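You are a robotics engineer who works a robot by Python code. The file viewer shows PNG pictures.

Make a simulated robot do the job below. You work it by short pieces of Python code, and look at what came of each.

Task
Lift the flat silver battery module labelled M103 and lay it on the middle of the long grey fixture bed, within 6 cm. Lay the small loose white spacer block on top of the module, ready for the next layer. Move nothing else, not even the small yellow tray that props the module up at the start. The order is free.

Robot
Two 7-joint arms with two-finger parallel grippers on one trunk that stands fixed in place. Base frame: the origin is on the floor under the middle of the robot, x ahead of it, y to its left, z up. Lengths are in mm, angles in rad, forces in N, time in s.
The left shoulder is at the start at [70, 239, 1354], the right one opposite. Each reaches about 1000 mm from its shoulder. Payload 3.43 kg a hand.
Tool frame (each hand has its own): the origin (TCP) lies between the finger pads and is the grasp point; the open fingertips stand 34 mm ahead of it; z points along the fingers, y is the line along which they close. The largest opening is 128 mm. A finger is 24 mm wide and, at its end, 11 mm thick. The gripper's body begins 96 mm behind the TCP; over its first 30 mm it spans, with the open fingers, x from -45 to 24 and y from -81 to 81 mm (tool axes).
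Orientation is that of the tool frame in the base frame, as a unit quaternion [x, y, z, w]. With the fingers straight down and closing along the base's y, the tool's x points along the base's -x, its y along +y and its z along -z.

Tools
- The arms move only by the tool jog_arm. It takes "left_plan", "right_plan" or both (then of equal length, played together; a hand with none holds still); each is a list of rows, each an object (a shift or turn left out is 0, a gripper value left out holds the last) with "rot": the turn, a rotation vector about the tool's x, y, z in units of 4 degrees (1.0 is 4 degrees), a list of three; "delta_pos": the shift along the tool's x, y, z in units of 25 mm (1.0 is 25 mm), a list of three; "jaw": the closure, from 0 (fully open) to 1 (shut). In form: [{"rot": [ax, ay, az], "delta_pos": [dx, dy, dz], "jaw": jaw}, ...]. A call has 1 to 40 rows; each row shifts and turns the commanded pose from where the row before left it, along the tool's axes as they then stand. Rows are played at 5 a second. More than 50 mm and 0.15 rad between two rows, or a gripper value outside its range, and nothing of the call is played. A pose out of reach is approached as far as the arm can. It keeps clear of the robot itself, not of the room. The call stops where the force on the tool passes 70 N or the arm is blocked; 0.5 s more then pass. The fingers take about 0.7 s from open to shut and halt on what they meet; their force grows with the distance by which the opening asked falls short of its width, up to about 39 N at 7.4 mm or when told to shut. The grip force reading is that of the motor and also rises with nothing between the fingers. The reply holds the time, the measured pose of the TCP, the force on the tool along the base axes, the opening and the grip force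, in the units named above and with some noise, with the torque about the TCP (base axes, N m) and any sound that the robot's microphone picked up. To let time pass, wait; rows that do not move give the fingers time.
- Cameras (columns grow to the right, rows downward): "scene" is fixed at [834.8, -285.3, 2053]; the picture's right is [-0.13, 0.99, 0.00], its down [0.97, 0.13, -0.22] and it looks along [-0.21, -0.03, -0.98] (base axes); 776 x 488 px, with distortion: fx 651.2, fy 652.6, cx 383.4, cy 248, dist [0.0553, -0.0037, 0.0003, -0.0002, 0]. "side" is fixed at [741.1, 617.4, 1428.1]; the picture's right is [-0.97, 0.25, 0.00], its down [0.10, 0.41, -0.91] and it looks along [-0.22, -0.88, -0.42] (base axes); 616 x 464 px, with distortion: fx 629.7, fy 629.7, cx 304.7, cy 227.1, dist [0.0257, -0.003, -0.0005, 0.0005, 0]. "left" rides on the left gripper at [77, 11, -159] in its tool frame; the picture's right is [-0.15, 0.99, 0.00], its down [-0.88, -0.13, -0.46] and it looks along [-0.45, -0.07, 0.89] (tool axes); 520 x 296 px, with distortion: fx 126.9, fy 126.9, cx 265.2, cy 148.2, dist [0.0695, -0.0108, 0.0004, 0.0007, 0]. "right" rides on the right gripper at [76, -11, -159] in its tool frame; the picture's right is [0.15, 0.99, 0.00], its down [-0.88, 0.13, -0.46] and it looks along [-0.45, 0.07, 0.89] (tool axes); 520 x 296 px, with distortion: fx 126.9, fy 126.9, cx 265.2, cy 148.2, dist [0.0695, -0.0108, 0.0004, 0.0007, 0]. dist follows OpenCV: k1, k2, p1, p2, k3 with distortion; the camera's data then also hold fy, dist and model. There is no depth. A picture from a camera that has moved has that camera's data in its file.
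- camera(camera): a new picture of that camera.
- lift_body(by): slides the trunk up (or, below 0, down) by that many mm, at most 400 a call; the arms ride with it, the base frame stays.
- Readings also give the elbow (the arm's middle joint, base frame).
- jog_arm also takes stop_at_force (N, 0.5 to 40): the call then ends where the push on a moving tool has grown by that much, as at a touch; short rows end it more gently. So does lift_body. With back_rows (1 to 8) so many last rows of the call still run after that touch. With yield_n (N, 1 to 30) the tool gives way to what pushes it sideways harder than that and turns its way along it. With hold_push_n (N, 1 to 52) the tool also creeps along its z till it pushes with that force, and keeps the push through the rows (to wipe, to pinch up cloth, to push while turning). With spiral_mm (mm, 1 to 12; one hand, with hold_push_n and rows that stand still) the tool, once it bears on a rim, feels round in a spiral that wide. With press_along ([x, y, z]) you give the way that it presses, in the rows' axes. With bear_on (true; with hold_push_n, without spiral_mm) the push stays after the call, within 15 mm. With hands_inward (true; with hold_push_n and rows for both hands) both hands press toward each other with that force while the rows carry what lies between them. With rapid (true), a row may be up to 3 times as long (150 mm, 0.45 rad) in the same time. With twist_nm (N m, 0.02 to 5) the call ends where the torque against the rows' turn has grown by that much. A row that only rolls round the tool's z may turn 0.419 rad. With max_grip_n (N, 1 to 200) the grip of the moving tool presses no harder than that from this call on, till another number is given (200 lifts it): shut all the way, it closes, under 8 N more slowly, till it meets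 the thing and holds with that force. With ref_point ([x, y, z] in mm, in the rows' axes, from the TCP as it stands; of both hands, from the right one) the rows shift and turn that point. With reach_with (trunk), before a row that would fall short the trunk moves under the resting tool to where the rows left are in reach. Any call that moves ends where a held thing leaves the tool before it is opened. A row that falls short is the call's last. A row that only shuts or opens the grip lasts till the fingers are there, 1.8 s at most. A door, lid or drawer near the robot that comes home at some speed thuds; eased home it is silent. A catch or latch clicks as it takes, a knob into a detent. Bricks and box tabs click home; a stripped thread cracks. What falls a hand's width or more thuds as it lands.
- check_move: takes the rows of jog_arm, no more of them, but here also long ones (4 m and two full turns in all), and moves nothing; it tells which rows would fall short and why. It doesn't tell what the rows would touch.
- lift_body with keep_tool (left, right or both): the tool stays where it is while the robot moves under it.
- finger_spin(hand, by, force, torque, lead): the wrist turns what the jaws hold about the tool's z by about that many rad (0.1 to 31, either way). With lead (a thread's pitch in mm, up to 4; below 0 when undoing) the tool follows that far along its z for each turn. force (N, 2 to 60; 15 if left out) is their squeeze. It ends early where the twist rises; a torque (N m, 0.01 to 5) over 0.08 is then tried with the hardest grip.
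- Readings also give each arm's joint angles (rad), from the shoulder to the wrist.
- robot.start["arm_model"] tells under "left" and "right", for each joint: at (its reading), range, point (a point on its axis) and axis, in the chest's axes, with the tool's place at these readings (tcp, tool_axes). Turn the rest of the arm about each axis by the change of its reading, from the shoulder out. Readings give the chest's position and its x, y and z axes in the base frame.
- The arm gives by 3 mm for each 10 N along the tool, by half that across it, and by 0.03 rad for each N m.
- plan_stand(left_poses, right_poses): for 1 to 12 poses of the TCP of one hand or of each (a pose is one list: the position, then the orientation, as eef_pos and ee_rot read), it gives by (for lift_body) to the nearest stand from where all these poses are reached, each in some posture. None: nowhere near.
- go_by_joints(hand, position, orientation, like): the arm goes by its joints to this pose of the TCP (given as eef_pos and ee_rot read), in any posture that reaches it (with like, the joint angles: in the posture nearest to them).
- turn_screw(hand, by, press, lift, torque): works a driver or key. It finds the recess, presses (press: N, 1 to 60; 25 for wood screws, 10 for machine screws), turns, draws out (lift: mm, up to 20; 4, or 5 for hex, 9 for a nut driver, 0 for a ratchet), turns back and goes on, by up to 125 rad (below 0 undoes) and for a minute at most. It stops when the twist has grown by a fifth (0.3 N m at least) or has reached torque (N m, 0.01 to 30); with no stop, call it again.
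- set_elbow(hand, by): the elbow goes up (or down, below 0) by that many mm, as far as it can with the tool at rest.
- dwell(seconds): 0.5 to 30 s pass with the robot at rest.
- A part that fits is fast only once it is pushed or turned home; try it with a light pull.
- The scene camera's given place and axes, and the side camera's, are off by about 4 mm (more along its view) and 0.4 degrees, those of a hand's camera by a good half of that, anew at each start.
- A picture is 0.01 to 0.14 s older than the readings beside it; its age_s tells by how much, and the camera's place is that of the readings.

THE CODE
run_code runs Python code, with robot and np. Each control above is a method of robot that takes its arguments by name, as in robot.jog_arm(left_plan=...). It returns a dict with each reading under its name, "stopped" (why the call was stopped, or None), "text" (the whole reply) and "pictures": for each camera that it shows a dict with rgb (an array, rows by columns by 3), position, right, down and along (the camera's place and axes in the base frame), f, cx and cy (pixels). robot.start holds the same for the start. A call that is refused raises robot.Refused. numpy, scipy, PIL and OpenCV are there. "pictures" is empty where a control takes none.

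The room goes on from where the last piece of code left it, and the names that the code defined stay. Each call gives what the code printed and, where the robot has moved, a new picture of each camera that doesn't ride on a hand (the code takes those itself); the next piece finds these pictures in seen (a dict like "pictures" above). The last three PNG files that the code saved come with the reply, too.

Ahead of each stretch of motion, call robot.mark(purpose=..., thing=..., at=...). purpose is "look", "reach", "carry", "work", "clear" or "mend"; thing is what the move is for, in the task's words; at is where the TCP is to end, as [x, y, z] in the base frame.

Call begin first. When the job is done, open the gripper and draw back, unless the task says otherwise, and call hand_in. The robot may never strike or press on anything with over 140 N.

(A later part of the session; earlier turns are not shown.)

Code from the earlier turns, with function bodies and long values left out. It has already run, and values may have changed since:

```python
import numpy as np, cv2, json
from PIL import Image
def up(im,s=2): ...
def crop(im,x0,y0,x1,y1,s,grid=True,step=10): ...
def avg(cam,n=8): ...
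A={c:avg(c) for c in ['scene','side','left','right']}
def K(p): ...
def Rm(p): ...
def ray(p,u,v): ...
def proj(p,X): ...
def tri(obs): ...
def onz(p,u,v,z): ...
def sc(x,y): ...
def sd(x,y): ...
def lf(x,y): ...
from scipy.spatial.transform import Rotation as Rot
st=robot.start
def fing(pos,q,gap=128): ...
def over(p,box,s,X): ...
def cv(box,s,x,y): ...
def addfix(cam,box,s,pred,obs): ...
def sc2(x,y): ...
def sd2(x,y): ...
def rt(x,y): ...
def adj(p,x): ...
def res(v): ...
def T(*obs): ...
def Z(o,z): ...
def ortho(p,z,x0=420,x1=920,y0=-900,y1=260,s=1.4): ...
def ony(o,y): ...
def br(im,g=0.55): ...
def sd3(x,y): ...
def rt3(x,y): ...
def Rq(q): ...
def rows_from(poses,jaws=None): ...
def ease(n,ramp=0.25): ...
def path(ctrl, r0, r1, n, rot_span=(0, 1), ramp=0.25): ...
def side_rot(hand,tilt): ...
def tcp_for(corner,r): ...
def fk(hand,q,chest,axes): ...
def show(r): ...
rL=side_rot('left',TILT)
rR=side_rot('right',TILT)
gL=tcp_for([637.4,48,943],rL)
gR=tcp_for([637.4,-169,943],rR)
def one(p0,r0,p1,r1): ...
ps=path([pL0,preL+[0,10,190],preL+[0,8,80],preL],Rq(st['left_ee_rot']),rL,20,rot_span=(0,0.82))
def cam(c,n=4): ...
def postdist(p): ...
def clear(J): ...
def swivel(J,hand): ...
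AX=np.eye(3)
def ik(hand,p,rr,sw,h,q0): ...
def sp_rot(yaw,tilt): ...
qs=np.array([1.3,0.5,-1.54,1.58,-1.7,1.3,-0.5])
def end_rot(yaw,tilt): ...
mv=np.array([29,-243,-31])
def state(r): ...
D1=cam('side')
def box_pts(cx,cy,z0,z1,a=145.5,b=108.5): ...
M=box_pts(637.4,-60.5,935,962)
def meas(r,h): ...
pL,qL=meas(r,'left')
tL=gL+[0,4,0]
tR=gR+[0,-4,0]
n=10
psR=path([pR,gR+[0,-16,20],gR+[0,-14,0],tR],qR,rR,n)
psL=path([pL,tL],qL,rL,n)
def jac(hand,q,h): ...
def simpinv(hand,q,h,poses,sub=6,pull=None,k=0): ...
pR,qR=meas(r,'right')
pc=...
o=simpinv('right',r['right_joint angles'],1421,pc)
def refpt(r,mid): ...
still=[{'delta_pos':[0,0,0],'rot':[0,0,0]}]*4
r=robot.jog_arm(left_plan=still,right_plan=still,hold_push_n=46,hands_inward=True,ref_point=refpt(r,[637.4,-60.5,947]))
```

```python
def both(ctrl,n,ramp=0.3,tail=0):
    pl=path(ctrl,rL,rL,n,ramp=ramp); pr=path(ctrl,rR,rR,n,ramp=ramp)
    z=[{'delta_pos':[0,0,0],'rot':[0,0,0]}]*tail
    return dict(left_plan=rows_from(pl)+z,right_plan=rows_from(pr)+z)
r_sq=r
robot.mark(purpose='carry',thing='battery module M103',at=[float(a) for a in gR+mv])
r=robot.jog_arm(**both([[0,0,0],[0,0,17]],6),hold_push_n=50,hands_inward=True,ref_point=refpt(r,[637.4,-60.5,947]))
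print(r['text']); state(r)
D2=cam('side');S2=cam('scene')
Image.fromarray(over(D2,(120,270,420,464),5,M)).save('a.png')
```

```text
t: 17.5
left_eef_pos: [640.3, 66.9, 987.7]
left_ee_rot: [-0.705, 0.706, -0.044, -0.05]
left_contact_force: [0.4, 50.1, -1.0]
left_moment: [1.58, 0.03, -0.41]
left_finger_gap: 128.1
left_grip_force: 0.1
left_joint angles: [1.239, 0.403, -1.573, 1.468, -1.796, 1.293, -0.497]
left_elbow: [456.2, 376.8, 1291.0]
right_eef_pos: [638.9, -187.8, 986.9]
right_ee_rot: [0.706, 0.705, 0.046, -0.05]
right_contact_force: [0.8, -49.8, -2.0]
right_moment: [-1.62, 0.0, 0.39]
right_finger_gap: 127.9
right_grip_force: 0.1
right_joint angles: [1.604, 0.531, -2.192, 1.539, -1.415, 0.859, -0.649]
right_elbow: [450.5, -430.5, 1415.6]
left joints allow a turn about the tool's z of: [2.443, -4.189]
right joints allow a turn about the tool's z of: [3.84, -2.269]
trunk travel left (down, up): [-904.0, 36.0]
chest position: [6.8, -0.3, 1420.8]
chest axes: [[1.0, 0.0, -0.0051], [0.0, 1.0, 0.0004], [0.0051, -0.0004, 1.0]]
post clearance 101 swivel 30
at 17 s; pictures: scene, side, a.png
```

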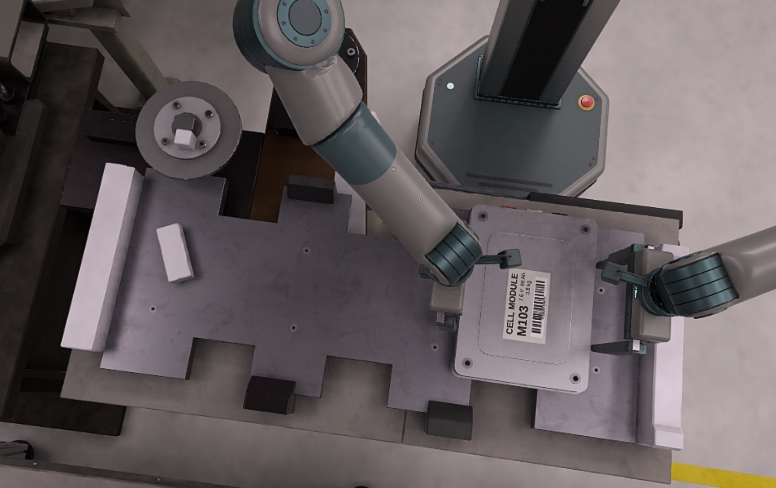

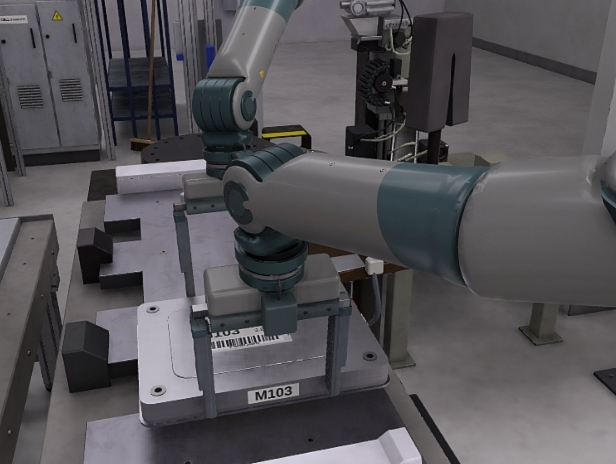

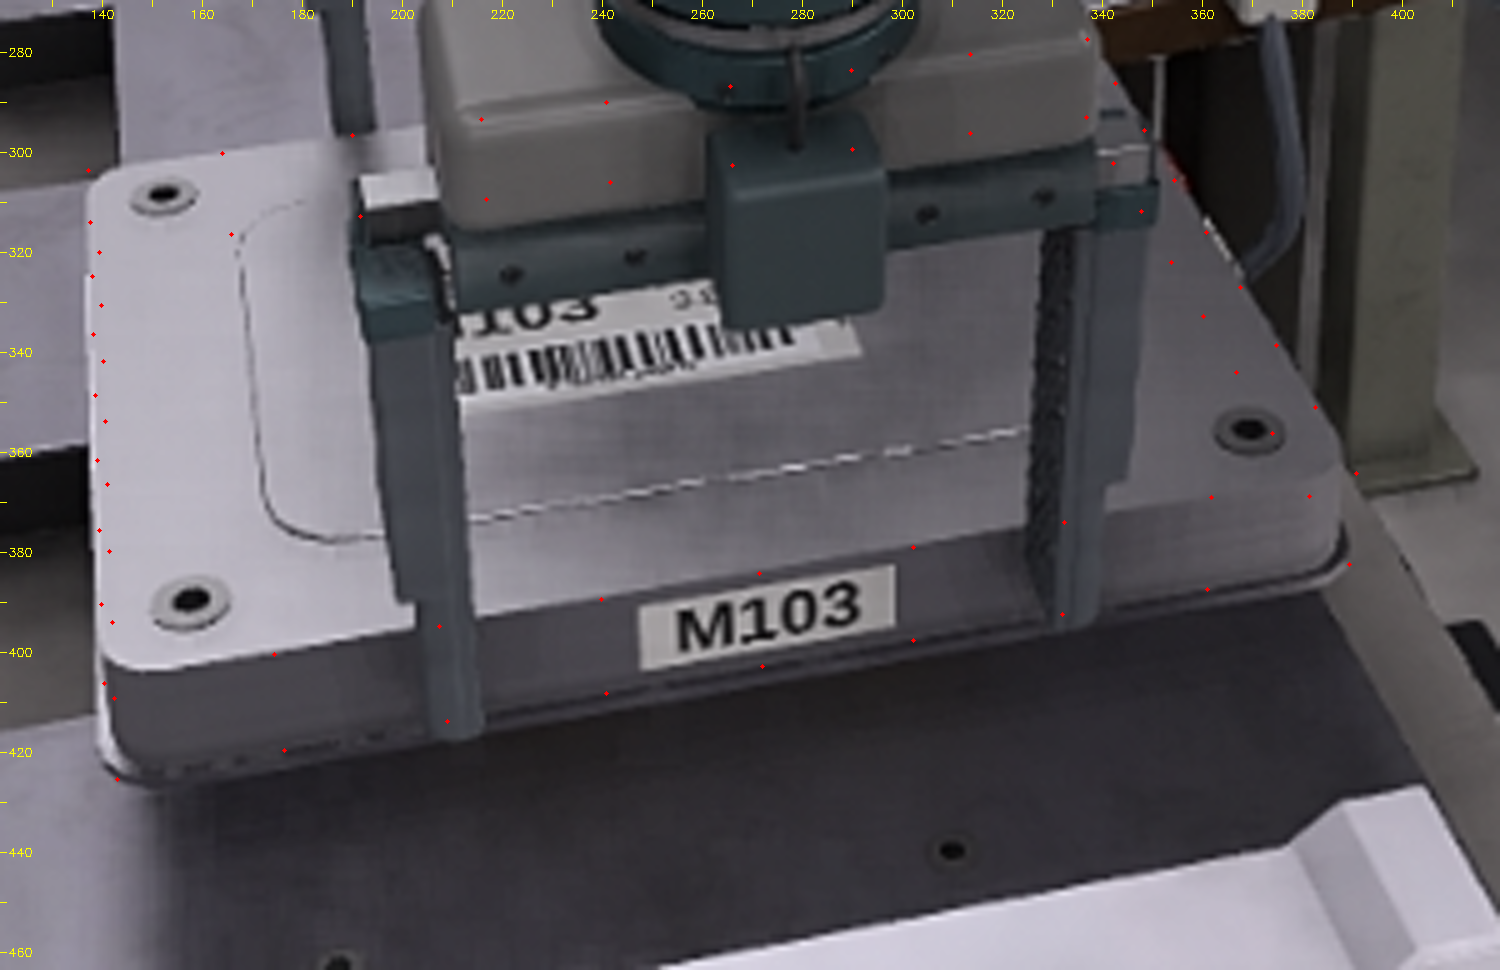

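```python
d=robot.dwell(seconds=0.6); print(d['text'])
L2=cam('left');R2=cam('right')
Image.fromarray(np.vstack([crop(br(L2['rgb'],.7),180,85,350,175,8),crop(br(R2['rgb'],.7),180,85,350,175,8)])).save('a.png')
a=cv2.cvtColor(D1['rgb'],cv2.COLOR_RGB2GRAY).astype(np.float32);b=cv2.cvtColor(D2['rgb'],cv2.COLOR_RGB2GRAY).astype(np.float32)
for (u,v) in [(152,308),(158,390),(369,356)]:
    print(cv2.phaseCorrelate(a[v-12:v+12,u-12:u+12].copy(),b[v-12:v+12,u-12:u+12].copy()))
```

```text
t: 18.1
left_eef_pos: [640.4, 66.9, 987.9]
left_ee_rot: [-0.705, 0.706, -0.044, -0.05]
left_contact_force: [-0.1, 50.2, -1.7]
left_mean force: [-0.26, 49.6, -1.4]
left_moment: [1.6, -0.06, -0.47]
left_finger_gap: 128.1
left_grip_force: 0.0
left_joint angles: [1.239, 0.405, -1.573, 1.47, -1.796, 1.293, -0.497]
left_elbow: [456.2, 376.8, 1291.0]
right_eef_pos: [638.7, -187.8, 987.4]
right_ee_rot: [0.707, 0.704, 0.047, -0.049]
right_contact_force: [0.4, -49.4, -1.7]
right_mean force: [0.02, -49.96, -1.59]
right_moment: [-1.62, -0.02, 0.43]
right_finger_gap: 127.9
right_grip_force: 0.1
right_joint angles: [1.604, 0.532, -2.192, 1.543, -1.415, 0.857, -0.648]
right_elbow: [453.6, -434.8, 1415.0]
trunk travel left (down, up): [-904.0, 36.0]
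chest position: [6.8, -0.2, 1420.8]
chest axes: [[1.0, 0.0, -0.0052], [0.0, 1.0, 0.0004], [0.0052, -0.0004, 1.0]]
((0.03713725433878423, -0.0011854560073700782), 1.0292675228168566)
((0.017317833234724134, -0.08637888871035848), 0.9939896447790993)
((-0.5796689343043973, 0.25093807778052835), 0.830260719690058)
at 18 s; pictures: scene, side, a.png
```

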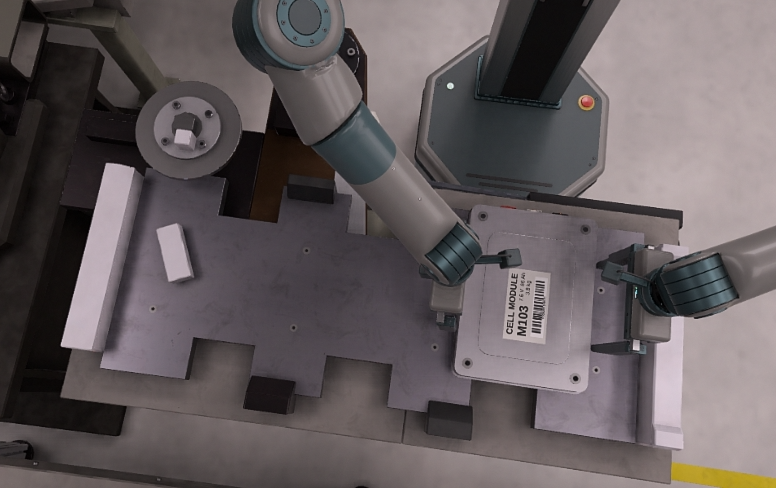

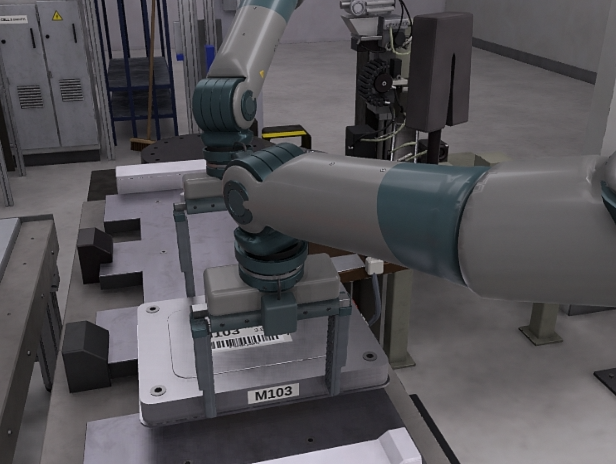

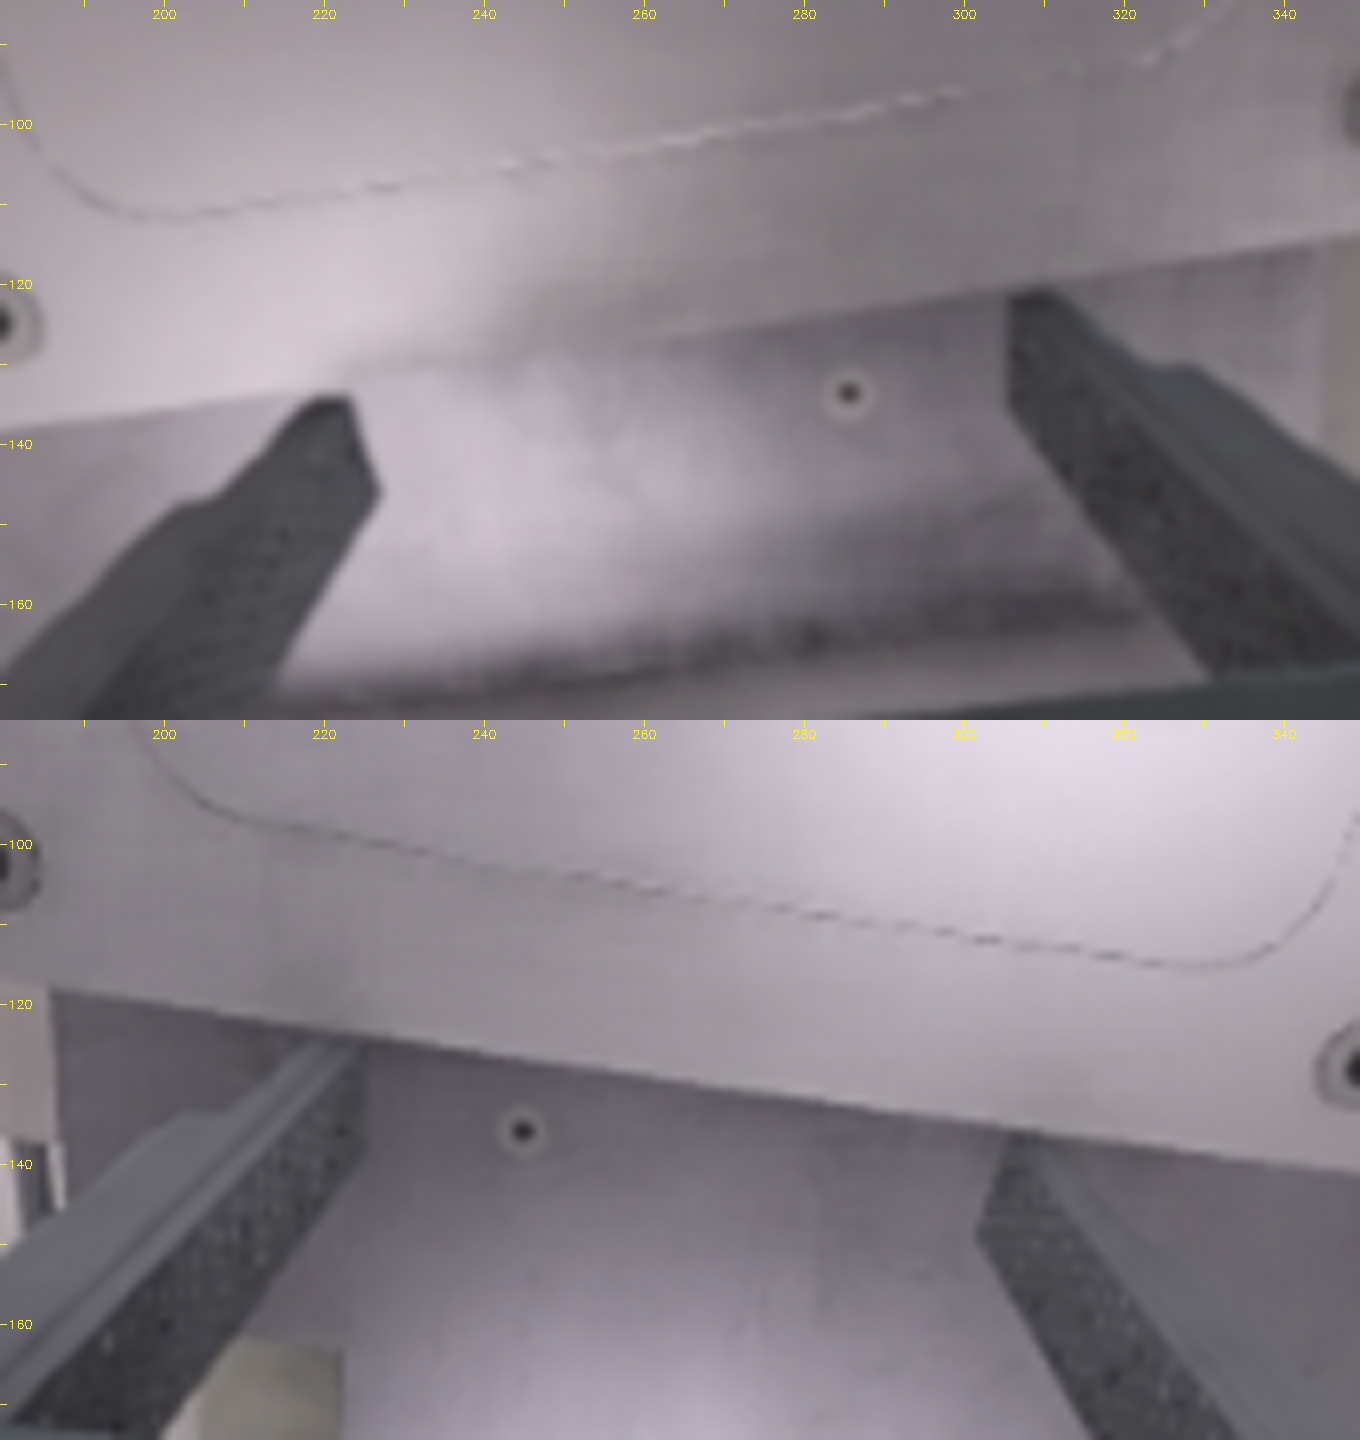

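```python
r=d
AL=32.0; a_=np.radians(AL)
def pinch_rot(hand,al=AL):
    s=-1 if hand=='left' else 1; a=np.radians(al)
    z=np.array([0,s*np.sin(a),-np.cos(a)]); x=np.array([-1.,0,0])
    return Rot.from_matrix(np.c_[x,np.cross(z,x),z])
wL=pinch_rot('left'); wR=pinch_rot('right')
ZB,ZTOP,YC,HW,XC=929.5,962.5,-60.6,111.5,637.0
ztip=917.5
G=(ZTOP-ztip)/np.sin(a_); over_=(ZB-ztip)*np.tan(a_)
def pinch_tcp(hand,g=G,yc=YC):
    s=1 if hand=='left' else -1; w=wL if hand=='left' else wR
    tip=np.array([XC,yc+s*(HW-over_),ztip])
    return tip-w.apply([0,s*g/2,34])
kL=pinch_tcp('left');kR=pinch_tcp('right'); print(G,over_,kL,kR)
def hand_pts(p,rr,gap):
    o=[]
    for s in(-1,1):
        for x in(-12,12):
            for z in np.linspace(34,-96,14):
                for t in (0,11 if z>0 else 17): o.append([x,s*(gap/2+t),z])
    for x in (-45,28):
        for y in np.linspace(-85,85,7):
            for z in(-96,-126,-150): o.append([x,y,z])
    for x in (60,100):
        for y in (-30,30): o.append([x,y,-140])
    return p+rr.apply(o)
def boxd(Pp,lo,hi):
    d=np.maximum(np.maximum(np.array(lo)-Pp,Pp-np.array(hi)),0); return np.linalg.norm(d,axis=1).min()
def gaps(p,rr,gap,mod=(XC,YC,ZB)):
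    Pp=hand_pts(p,rr,gap)
    return (round(boxd(Pp,[mod[0]-152,mod[1]-HW,mod[2]],[mod[0]+152,mod[1]+HW,mod[2]+34])),round(Pp[:,2].min()-899.5),round(boxd(Pp,[480,153,890],[855,220,975])))
q_now=np.array(r['right_joint angles']); qq=q_now.copy(); qq[6]=-2.2
for nm,p in [('grasp',kR),('goal',kR+[29,-240,-12])]:
    for h in (1421,1454):
        out=[]
        for sw in (0,15,30,45):
            q,Jk,e=ik('right',p,wR,sw,h,qq); out.append((sw,int(clear(Jk)-50),float(round(e,1)),q.round(2).tolist()) if sw==30 else (sw,int(clear(Jk)-50),float(round(e,1))))
        print(nm,h,out)
qq=np.array(r['left_joint angles']); qq[6]=-2
for nm,p in [('grasp',kL),('goal',kL+[29,-240,-12])]:
    q,Jk,e=ik('left',p,wL,-5,1454,qq); print(nm,q.round(2),e)
print(gaps(kL,wL,G),gaps(kR,wR,G))
Image.fromarray(crop(br(A['right']['rgb'],.45),310,125,420,205,12)).save('a.png')
```

```text
84.91859616599363 7.49843222291193 [637.          25.41129586 968.83363527] [ 637.         -146.61129586  968.83363527]
grasp 1421 [(0, 2, 0.0), (15, 36, 0.0), (30, 71, 0.0, [1.49, 0.59, -2.18, 1.44, -0.87, 0.58, -2.79]), (45, 97, 0.2)]
grasp 1454 [(0, 18, 0.0), (15, 53, 0.0), (30, 88, 0.0, [1.42, 0.56, -2.17, 1.37, -0.85, 0.56, -2.85]), (45, 108, 0.4)]
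goal 1421 [(0, -50, 17.2), (15, -50, 17.6), (30, -48, 18.1, [0.93, 0.83, -1.11, 1.11, -1.41, 1.25, -3.0]), (45, -45, 18.8)]
goal 1454 [(0, -42, 24.3), (15, -39, 24.5), (30, -35, 24.8, [0.89, 0.8, -1.11, 1.08, -1.45, 1.2, -3.0]), (45, -30, 25.2)]
grasp [ 1.09  0.45 -1.55  1.35 -1.55  0.87 -2.39] 2.2193977948968921e-13
goal [ 1.14 -0.16 -1.69  0.69 -1.35  0.82 -2.47] 4.918031941096983e-13
(0, 12, 31) (0, 12, 236)
at 18 s; pictures: a.png
```

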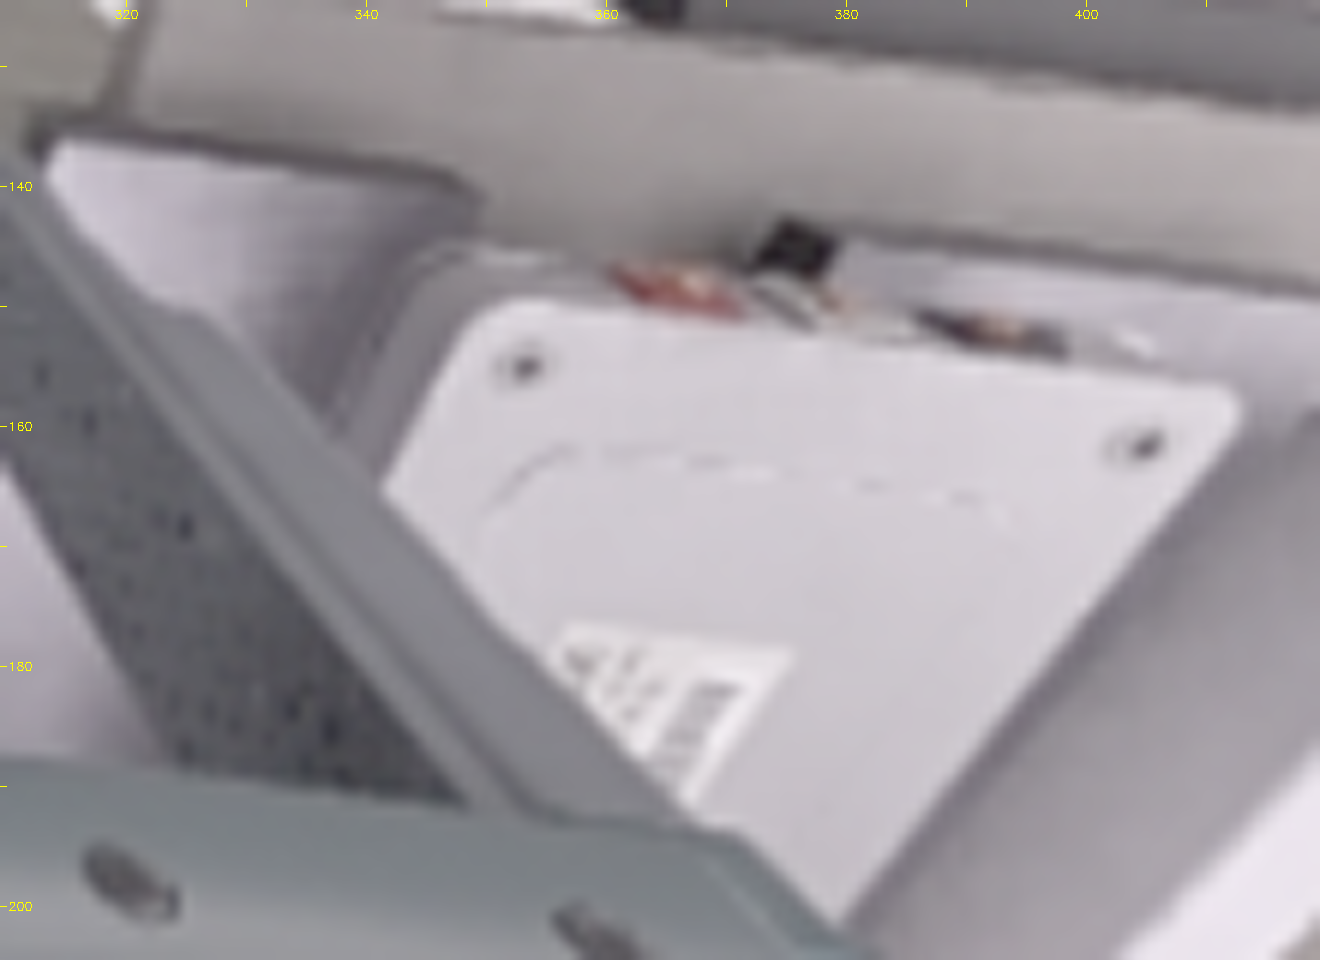

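```python
def pinch_rot(hand,al=AL):
    s=-1 if hand=='left' else 1; a=np.radians(al)
    z=np.array([0,s*np.sin(a),-np.cos(a)]); x=np.array([1.,0,0])
    return Rot.from_matrix(np.c_[x,np.cross(z,x),z])
wL=pinch_rot('left'); wR=pinch_rot('right')
def pinch_tcp(hand,g=G,yc=YC):
    s=1 if hand=='left' else -1; w=wL if hand=='left' else wR
    tip=np.array([XC,yc+s*(HW-over_),ztip])
    return tip-w.apply([0,-s*g/2,34])
kL=pinch_tcp('left');kR=pinch_tcp('right'); print(kL,kR)
qq=q_now.copy(); qq[6]=0.3
for nm,p in [('grasp',kR),('carry',kR+[29,-240,45]),('goal',kR+[29,-240,-12]),('goal out',kR+[29,-260,-12])]:
    for h in (1421,1454):
        out=[]
        for sw in (0,15,30,45):
            q,Jk,e=ik('right',p,wR,sw,h,qq); out.append((sw,int(clear(Jk)-50),float(round(e,1)),q.round(2).tolist()) if sw==30 else (sw,int(clear(Jk)-50),float(round(e,1))))
        print(nm,h,out)
pL,qL=meas(r,'left'); pR,qR=meas(r,'right')
n=18
jaw_of=lambda g:1-g/128
gs=np.interp(np.arange(n+1),[0,n*0.55,n],[128,128,G+16])
eL=kL+[0,22,16]; eR=kR+[0,-22,16]
psL=path([pL+[0,-8,0],pL+[0,30,0],pL+[0,10,70],eL+[0,4,30],eL],rL,wL,n,rot_span=(0.12,0.95))
psR=path([pR+[0,8,0],pR+[0,-30,0],pR+[0,-10,70],eR+[0,-4,30],eR],rR,wR,n,rot_span=(0.12,0.95))
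for i in range(n+1): print(i,psL[i][0].round(),gaps(*psL[i],gs[i]),gaps(*psR[i],gs[i]),round(np.degrees((rL.inv()*psL[i][1]).magnitude())))
o=simpinv('right',q_now,1421,psR); print([(int(clear(j)-50),int(swivel(j,'right'))) for q,j in o],o[-1][0].round(2))
```

```text
[637.          25.41129586 968.83363527] [ 637.         -146.61129586  968.83363527]
grasp 1421 [(0, 2, 0.0), (15, 36, 0.0), (30, 71, 0.0, [1.49, 0.58, -2.18, 1.44, -0.87, 0.58, 0.35]), (45, 105, 0.0)]
grasp 1454 [(0, 18, 0.0), (15, 53, 0.0), (30, 88, 0.0, [1.42, 0.56, -2.17, 1.37, -0.85, 0.56, 0.3]), (45, 121, 0.0)]
carry 1421 [(0, -13, 0.0), (15, 19, 0.0), (30, 52, 0.0, [1.49, 0.84, -2.11, 1.1, -0.66, 1.01, -0.16]), (45, 75, 0.0)]
carry 1454 [(0, 3, 0.0), (15, 36, 0.0), (30, 67, 0.0, [1.41, 0.81, -2.07, 1.04, -0.66, 1.0, -0.2]), (45, 92, 0.0)]
goal 1421 [(0, -28, 0.0), (15, -1, 0.0), (30, 26, 0.0, [1.35, 0.79, -2.04, 0.98, -0.66, 1.0, -0.23]), (45, 49, 0.0)]
goal 1454 [(0, -8, 0.0), (15, 15, 0.0), (30, 41, 0.0, [1.27, 0.75, -2.0, 0.89, -0.65, 1.0, -0.28]), (45, 64, 0.0)]
goal out 1421 [(0, -28, 0.0), (15, -3, 0.0), (30, 23, 0.0, [1.34, 0.8, -2.02, 0.93, -0.65, 1.04, -0.27]), (45, 45, 0.0)]
goal out 1454 [(0, -8, 0.0), (15, 14, 0.0), (30, 38, 0.0, [1.26, 0.75, -1.98, 0.83, -0.64, 1.05, -0.33]), (45, 59, 0.0)]
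0 [640.  59. 988.] (0, 53, 83) (0, 52, 314) 0
1 [640.  60. 988.] (0, 53, 82) (0, 52, 315) 0
2 [640.  63. 988.] (0, 53, 79) (0, 53, 318) 0
3 [640.  68. 990.] (0, 54, 74) (0, 54, 323) 0
4 [640.  73. 993.] (1, 56, 64) (0, 55, 322) 5
5 [640.  77. 998.] (10, 57, 52) (9, 57, 316) 12
6 [ 640.   78. 1005.] (17, 59, 43) (16, 59, 310) 20
7 [ 640.   78. 1011.] (24, 62, 38) (23, 62, 302) 27
8 [ 640.   76. 1017.] (34, 65, 35) (33, 64, 293) 35
9 [ 639.   72. 1021.] (39, 66, 34) (39, 65, 283) 42
10 [ 639.   65. 1020.] (37, 62, 32) (37, 62, 272) 49
11 [ 638.   60. 1016.] (35, 56, 29) (35, 56, 263) 57
12 [ 638.   57. 1011.] (33, 49, 28) (33, 49, 257) 64
13 [ 637.   53. 1006.] (31, 43, 27) (31, 43, 253) 72
14 [ 637.   51. 1000.] (29, 36, 26) (29, 36, 250) 79
15 [637.  49. 994.] (27, 31, 25) (27, 31, 249) 86
16 [637.  48. 989.] (25, 26, 26) (25, 26, 250) 92
17 [637.  48. 986.] (21, 24, 26) (21, 24, 251) 92
18 [637.  47. 985.] (19, 24, 27) (19, 24, 252) 92
[(91, 27), (90, 27), (90, 27), (88, 27), (86, 26), (86, 26), (85, 26), (85, 26), (85, 25), (84, 26), (82, 26), (80, 26), (77, 27), (74, 27), (72, 28), (70, 28), (69, 28), (69, 28)] [ 1.52  0.66 -2.16  1.48 -0.89  0.63  0.34]
at 18 s; pictures: none, as the robot has not moved
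```

```python
robot.mark(purpose='mend',thing='battery module M103',at=[float(a) for a in kR])
jw=[jaw_of(g) for g in gs[1:]]
r=robot.jog_arm(left_plan=rows_from(psL,jw),right_plan=rows_from(psR,jw)); show(r); state(r)
print(eL,eR,wL.as_quat(),wR.as_quat())
for h,w in(('left',wL),('right',wR)):
    p,q=meas(r,h); print(h,np.degrees((q*w.inv()).as_rotvec()).round(2),gaps(p,q,r[h+'_finger_gap']))
D2=cam('side');S2=cam('scene');L2=cam('left');R2=cam('right')
FL=fing(r['left_eef_pos'],r['left_ee_rot'],r['left_finger_gap']);FR=fing(r['right_eef_pos'],r['right_ee_rot'],r['right_finger_gap'])
M2=box_pts(637.4,-60.5,929.5,932.5,148.5,111.5)
Image.fromarray(np.vstack([over(L2,(60,0,460,200),3,np.vstack([FL])),over(R2,(60,0,460,200),3,np.vstack([FR]))])).save('b.png')
Image.fromarray(over(D2,(120,270,420,464),5,np.vstack([FL,FR]))).save('a.png')
```

```text
stopped None
t 21.9
left_eef_pos [634.1, 34.7, 989.4]
left_ee_rot [0.961, 0.0, 0.002, 0.276]
left_contact_force [0.5, -0.5, 0.9]
left_moment [-0.03, -0.01, -0.04]
left_finger_gap 101.0
left_elbow [409.7, 415.7, 1233.2]
left_joint angles [1.049, 0.499, -1.358, 1.489, -1.663, 1.037, 0.846]
right_eef_pos [636.3, -154.7, 988.6]
right_ee_rot [0.961, -0.004, 0.0, -0.276]
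right_contact_force [-0.1, -1.0, -0.3]
right_moment [0.05, -0.03, 0.0]
right_finger_gap 100.5
right_elbow [430.3, -471.4, 1390.8]
right_joint angles [1.527, 0.627, -2.171, 1.503, -0.927, 0.585, 0.415]
chest position [7.3, 0.1, 1423.5]
post clearance 77 swivel 29
[637.          47.41129586 984.83363527] [ 637.         -168.61129586  984.83363527] [0.9612617  0.         0.         0.27563736] [ 0.9612617   0.          0.         -0.27563736]
left [-0.05 -0.22  0.06] (9, 28, 41)
right [ 0.05  0.13 -0.44] (7, 28, 238)
at 22 s; pictures: scene, side, b.png, a.png
```

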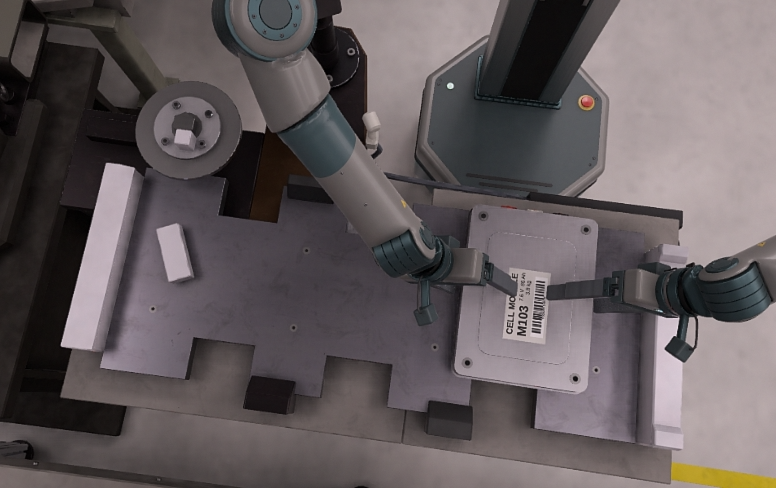

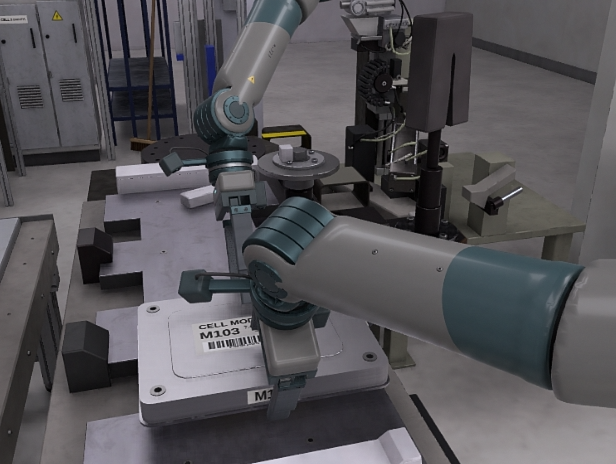

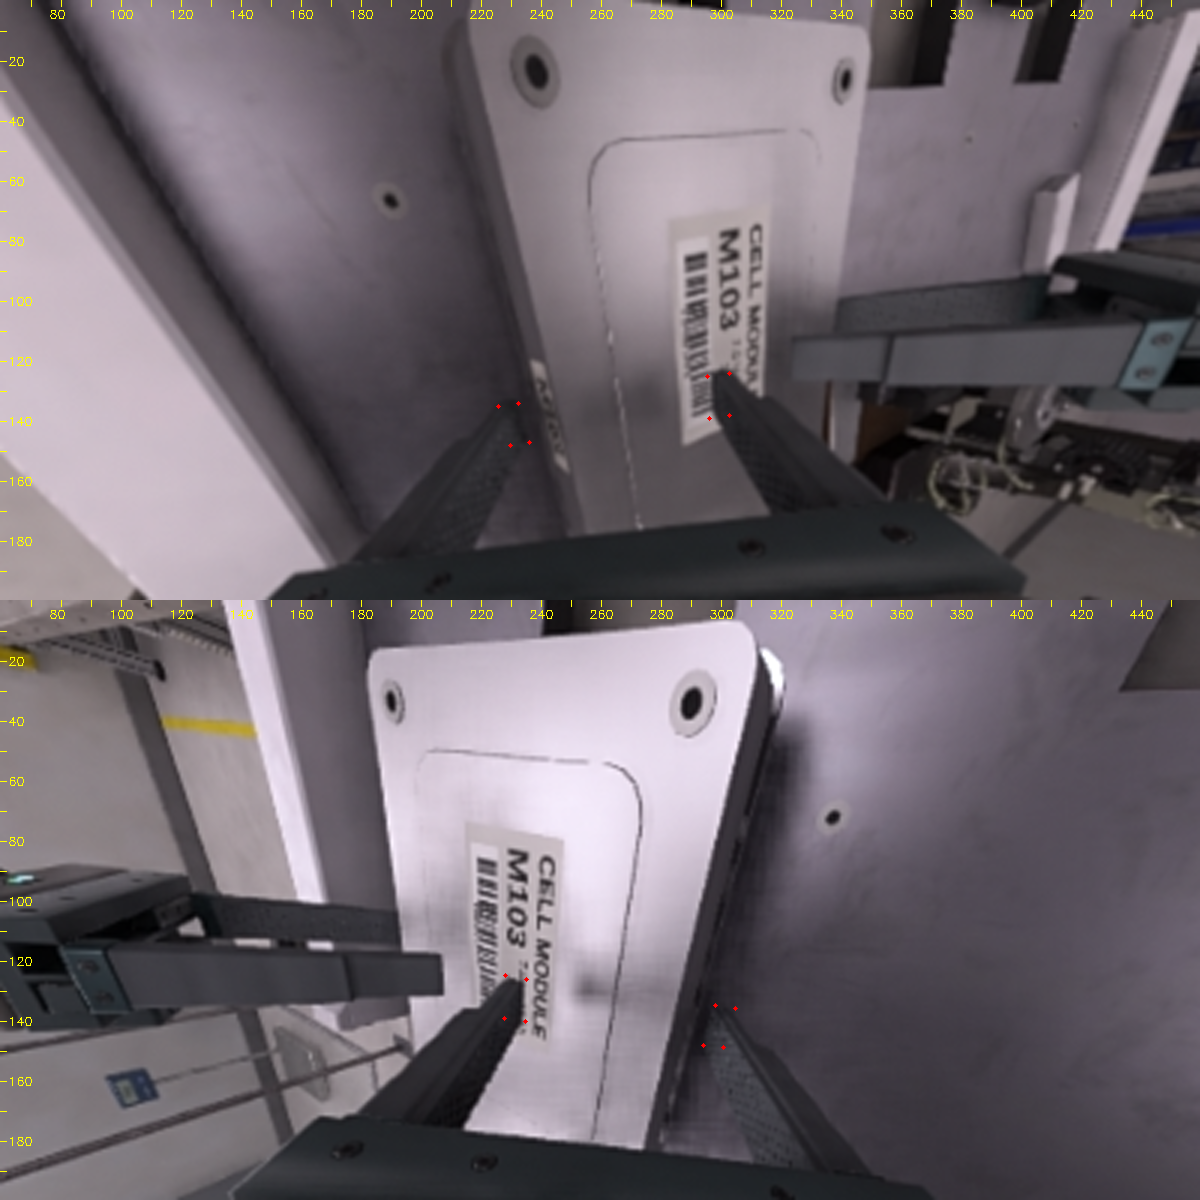

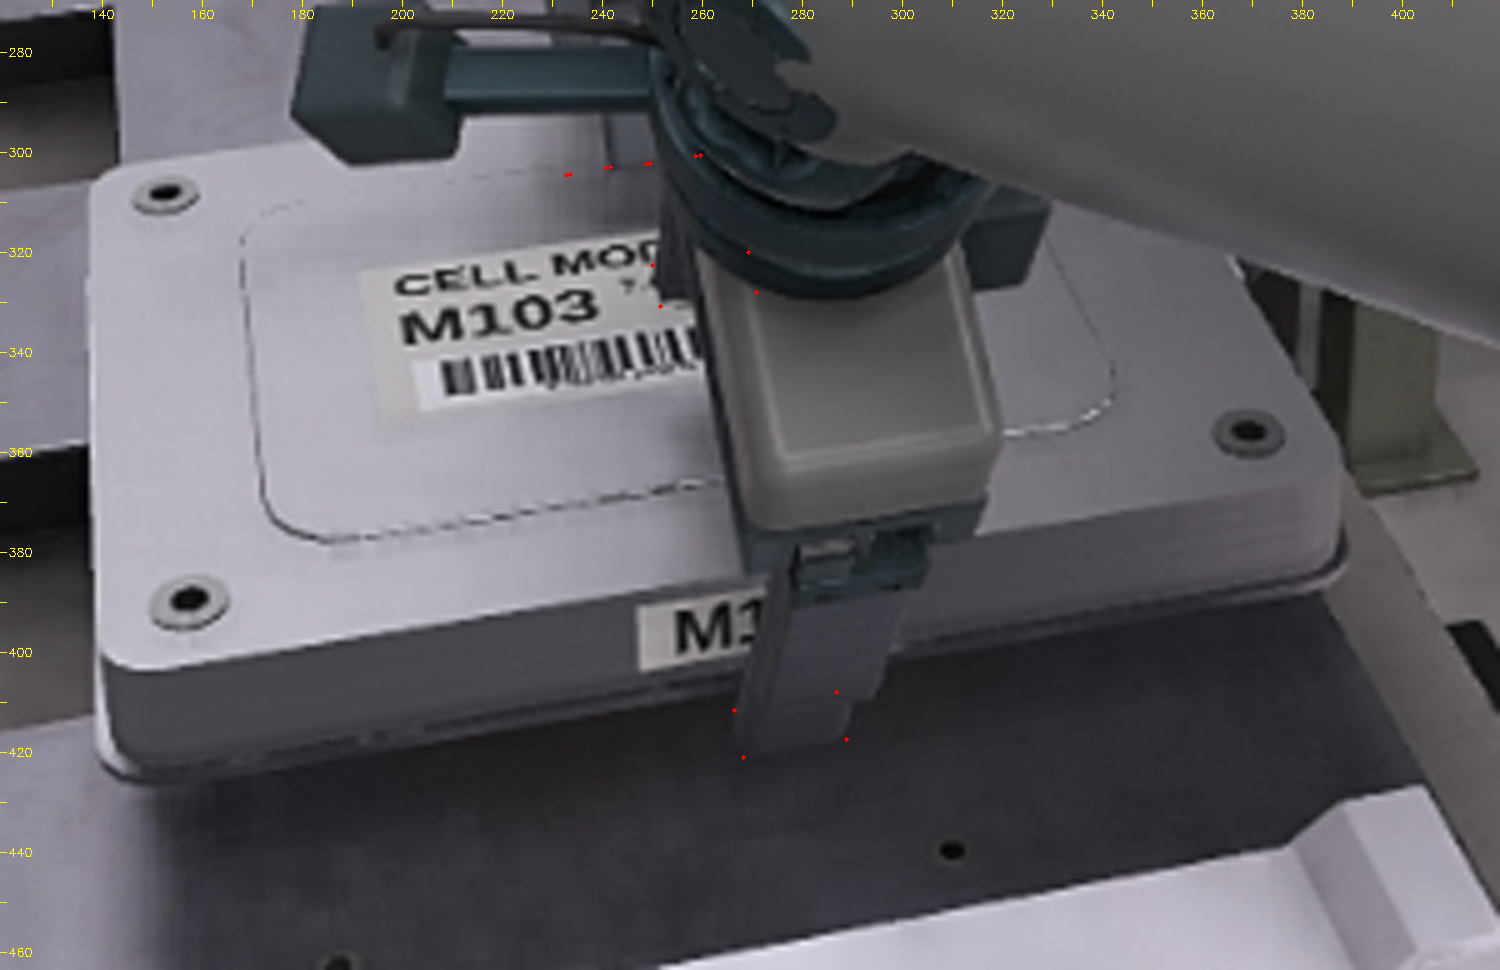

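```python
def hole(p,uv,rad=4):
    g=cv2.cvtColor(p['rgb'],cv2.COLOR_RGB2GRAY).astype(float); u,v=np.round(uv).astype(int)
    for _ in range(2):
        w=g[v-rad:v+rad+1,u-rad:u+rad+1]; w=np.clip(np.percentile(w,40)-w,0,None); yy,xx=np.mgrid[-rad:rad+1,-rad:rad+1]
        c=np.array([u+(w*xx).sum()/w.sum(),v+(w*yy).sum()/w.sum()]); u,v=np.round(c).astype(int)
    return c
H0=np.array([[511.5,-148.5,963.6],[763.1,-148.8,963.6],[763.4,26.9,963.6],[511.4,27.2,963.6]])
print([onz(S2,*hole(S2,uv),963.6) for uv in proj(S2,H0)])
pL,qL=meas(r,'left'); pR,qR=meas(r,'right')
n=9
gs=np.interp(np.arange(n+1),[0,5,n],[101,101,G+3])
psL=path([pL,kL+[0,13,6],kL+[0,10,0],kL],qL,wL,n)
psR=path([pR,kR+[0,-13,6],kR+[0,-10,0],kR],qR,wR,n)
def padgap(p,rr,g,s):
    e=np.array([XC,YC+s*HW,ZB]); l=rr.inv().apply(e-p); return round(g/2-abs(l[1]),1)
print([(padgap(*psL[i],gs[i],1),padgap(*psR[i],gs[i],-1),gaps(*psL[i],gs[i])) for i in range(n+1)])
robot.mark(purpose='reach',thing='battery module M103',at=[float(a) for a in kR])
jw=[jaw_of(g) for g in gs[1:]]
r=robot.jog_arm(left_plan=rows_from(psL,jw),right_plan=rows_from(psR,jw)); print(r['text']); state(r)
L2=cam('left');R2=cam('right')
Image.fromarray(np.vstack([crop(br(L2['rgb'],.6),180,85,350,175,8),crop(br(R2['rgb'],.6),180,85,350,175,8)])).save('a.png')
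```

```text
[array([ 511.1, -147.9,  963.6]), array([ 762.9, -149.1,  963.6]), array([764.1,  27.1, 963.6]), array([512.2,  28.5, 963.6])]
[(np.float64(5.0), np.float64(4.4), (9, 28, 41)), (np.float64(5.9), np.float64(5.4), (9, 27, 40)), (np.float64(8.1), np.float64(7.7), (10, 24, 37)), (np.float64(10.5), np.float64(10.2), (11, 20, 35)), (np.float64(12.5), np.float64(12.4), (12, 17, 33)), (np.float64(13.7), np.float64(13.7), (8, 13, 32)), (np.float64(11.9), np.float64(11.8), (5, 11, 32)), (np.float64(8.3), np.float64(8.2), (2, 10, 31)), (np.float64(4.2), np.float64(4.2), (1, 11, 30)), (np.float64(1.5), np.float64(1.5), (0, 11, 31))]
t: 24.3
left_eef_pos: [637.0, 25.7, 969.5]
left_ee_rot: [0.96, -0.001, -0.001, 0.279]
left_contact_force: [-0.4, 1.3, 3.4]
left_moment: [-0.19, -0.04, 0.01]
left_finger_gap: 87.7
left_grip_force: 0.1
left_joint angles: [1.026, 0.466, -1.361, 1.431, -1.662, 1.016, 0.806]
left_elbow: [414.3, 404.0, 1224.0]
right_eef_pos: [636.2, -146.8, 970.5]
right_ee_rot: [0.961, 0.001, -0.001, -0.278]
right_contact_force: [-1.7, -2.0, 3.3]
right_moment: [0.19, -0.05, 0.02]
right_finger_gap: 88.0
right_grip_force: 0.2
right_joint angles: [1.477, 0.604, -2.149, 1.454, -0.918, 0.586, 0.377]
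right_elbow: [436.7, -460.8, 1375.1]
left joints allow a turn about the tool's z of: [3.665, -2.269]
right joints allow a turn about the tool's z of: [3.142, -3.491]
trunk travel left (down, up): [-904.0, 36.0]
chest position: [6.2, -0.1, 1423.8]
chest axes: [[1.0, 0.0001, -0.0038], [-0.0001, 1.0, 0.0002], [0.0038, -0.0002, 1.0]]
post clearance 71 swivel 28
at 24 s; pictures: scene, side, a.png
```

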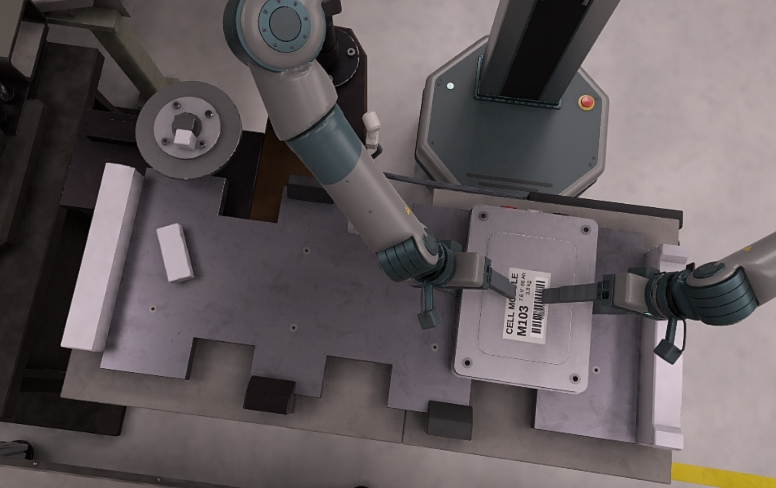

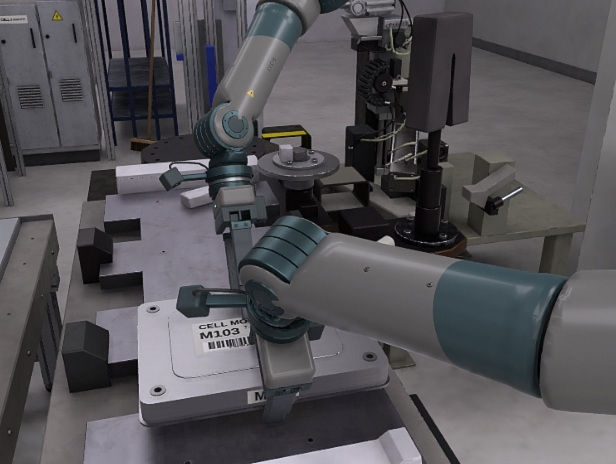

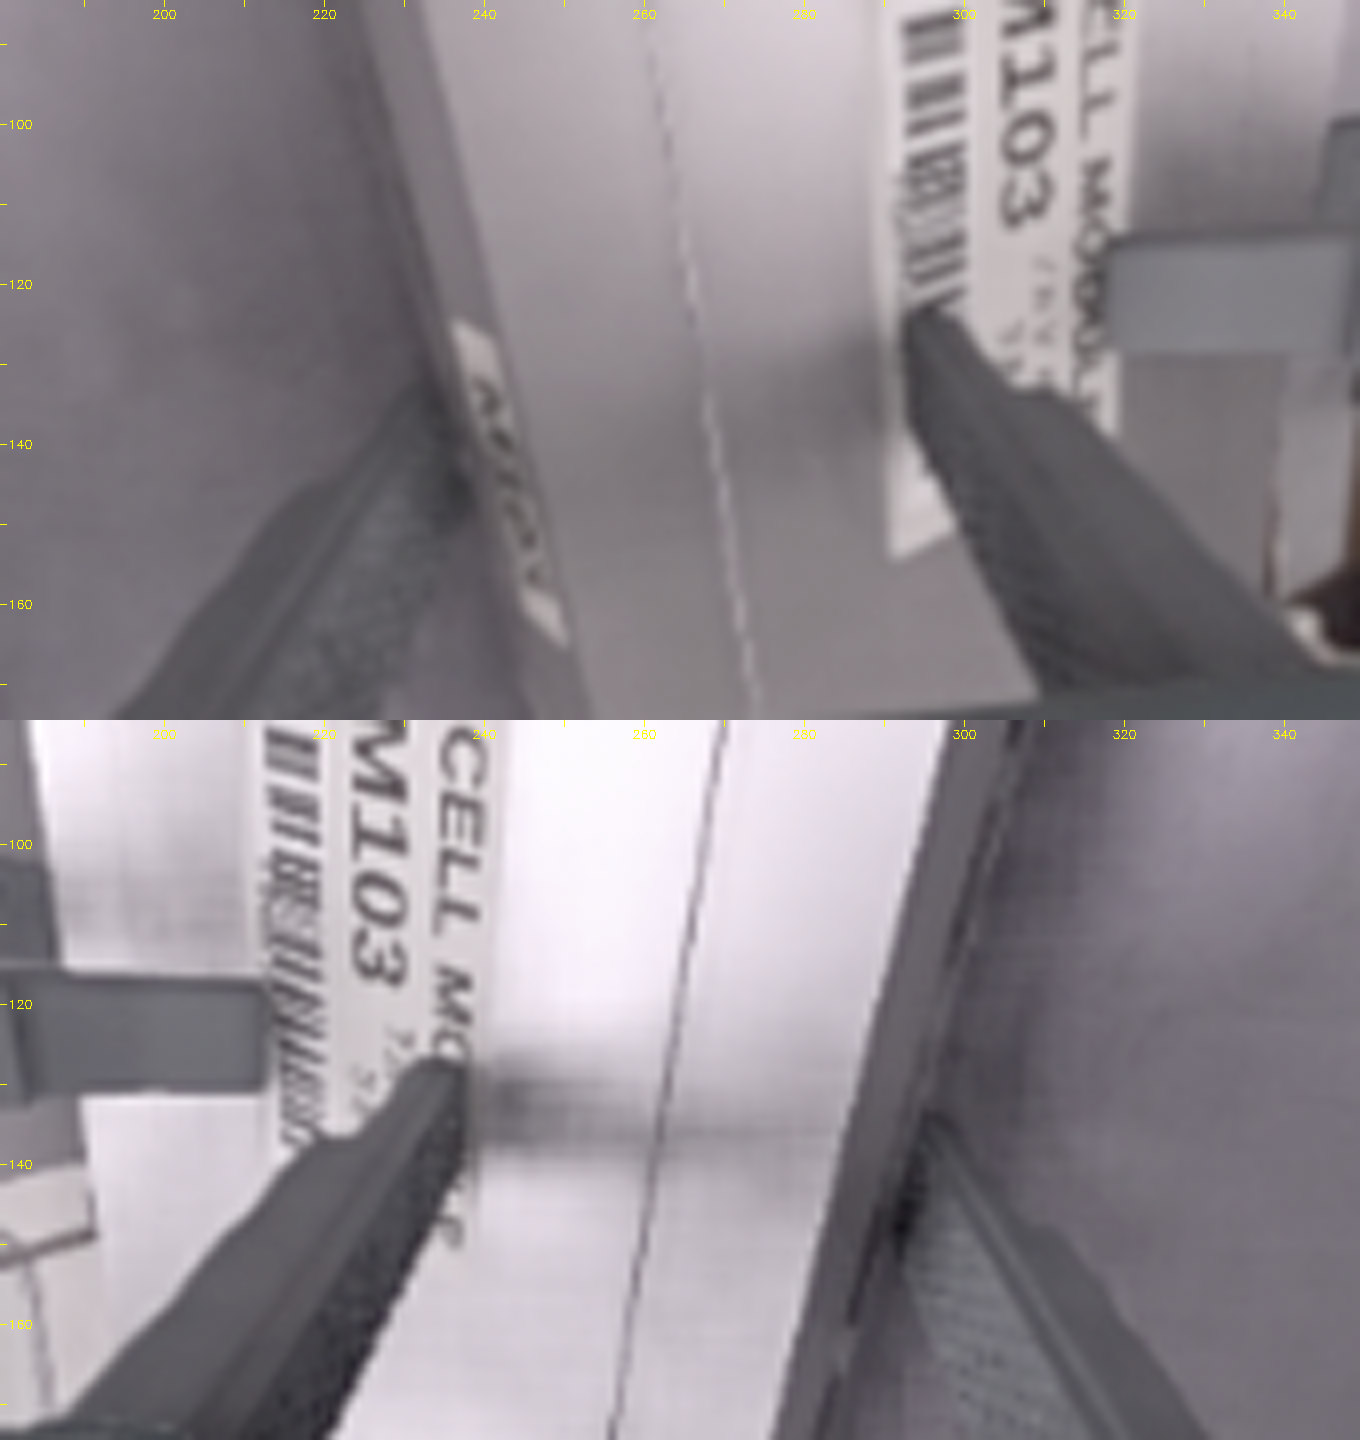

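```python
def both(ctrl,n,ramp=0.3,tail=0,jaws=None):
    pl=path(ctrl,wL,wL,n,ramp=ramp); pr=path(ctrl,wR,wR,n,ramp=ramp)
    z=[{'delta_pos':[0,0,0],'rot':[0,0,0]}]*tail
    return dict(left_plan=rows_from(pl,jaws)+z,right_plan=rows_from(pr,jaws)+z)
r_g=r
robot.mark(purpose='carry',thing='battery module M103',at=[float(a) for a in kR+[29,-243,-12]])
r=robot.jog_arm(**both([[0,0,0],[0,0,20]],8,ramp=0.4,jaws=[jaw_of(g) for g in (88,88,88,88,84,84,84,84)]),hold_push_n=35,hands_inward=True,ref_point=refpt(r,[637.4,-60.5,947]))
print(r['text']); state(r)
D2=cam('side');S2=cam('scene');L2=cam('left');R2=cam('right')
Image.fromarray(over(D2,(120,270,420,464),5,M)).save('a.png')
Image.fromarray(np.vstack([crop(br(L2['rgb'],.6),180,85,350,175,8),crop(br(R2['rgb'],.6),180,85,350,175,8)])).save('b.png')
```

```text
t: 26.3
left_eef_pos: [638.1, 21.2, 976.7]
left_ee_rot: [0.963, -0.002, -0.005, 0.269]
left_contact_force: [-2.2, 32.6, -17.0]
left_moment: [-0.47, -0.16, -0.41]
left_finger_gap: 91.2
left_grip_force: 26.7
left_joint angles: [1.047, 0.464, -1.367, 1.459, -1.677, 1.042, 0.85]
left_elbow: [417.4, 405.0, 1234.1]
right_eef_pos: [637.4, -144.1, 978.1]
right_ee_rot: [0.963, -0.006, -0.004, -0.269]
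right_contact_force: [2.5, -32.0, -21.8]
right_moment: [0.13, 0.09, -0.07]
right_finger_gap: 91.2
right_grip_force: 28.1
right_joint angles: [1.524, 0.599, -2.189, 1.503, -0.948, 0.564, 0.456]
right_elbow: [439.4, -457.5, 1387.2]
left joints allow a turn about the tool's z of: [3.84, -2.094]
right joints allow a turn about the tool's z of: [2.967, -3.665]
trunk travel left (down, up): [-904.0, 36.0]
chest position: [11.1, -0.8, 1423.6]
chest axes: [[1.0, 0.0, -0.0082], [0.0, 1.0, 0.0006], [0.0082, -0.0006, 1.0]]
post clearance 79 swivel 30
at 30 s; pictures: scene, side, a.png, b.png
```

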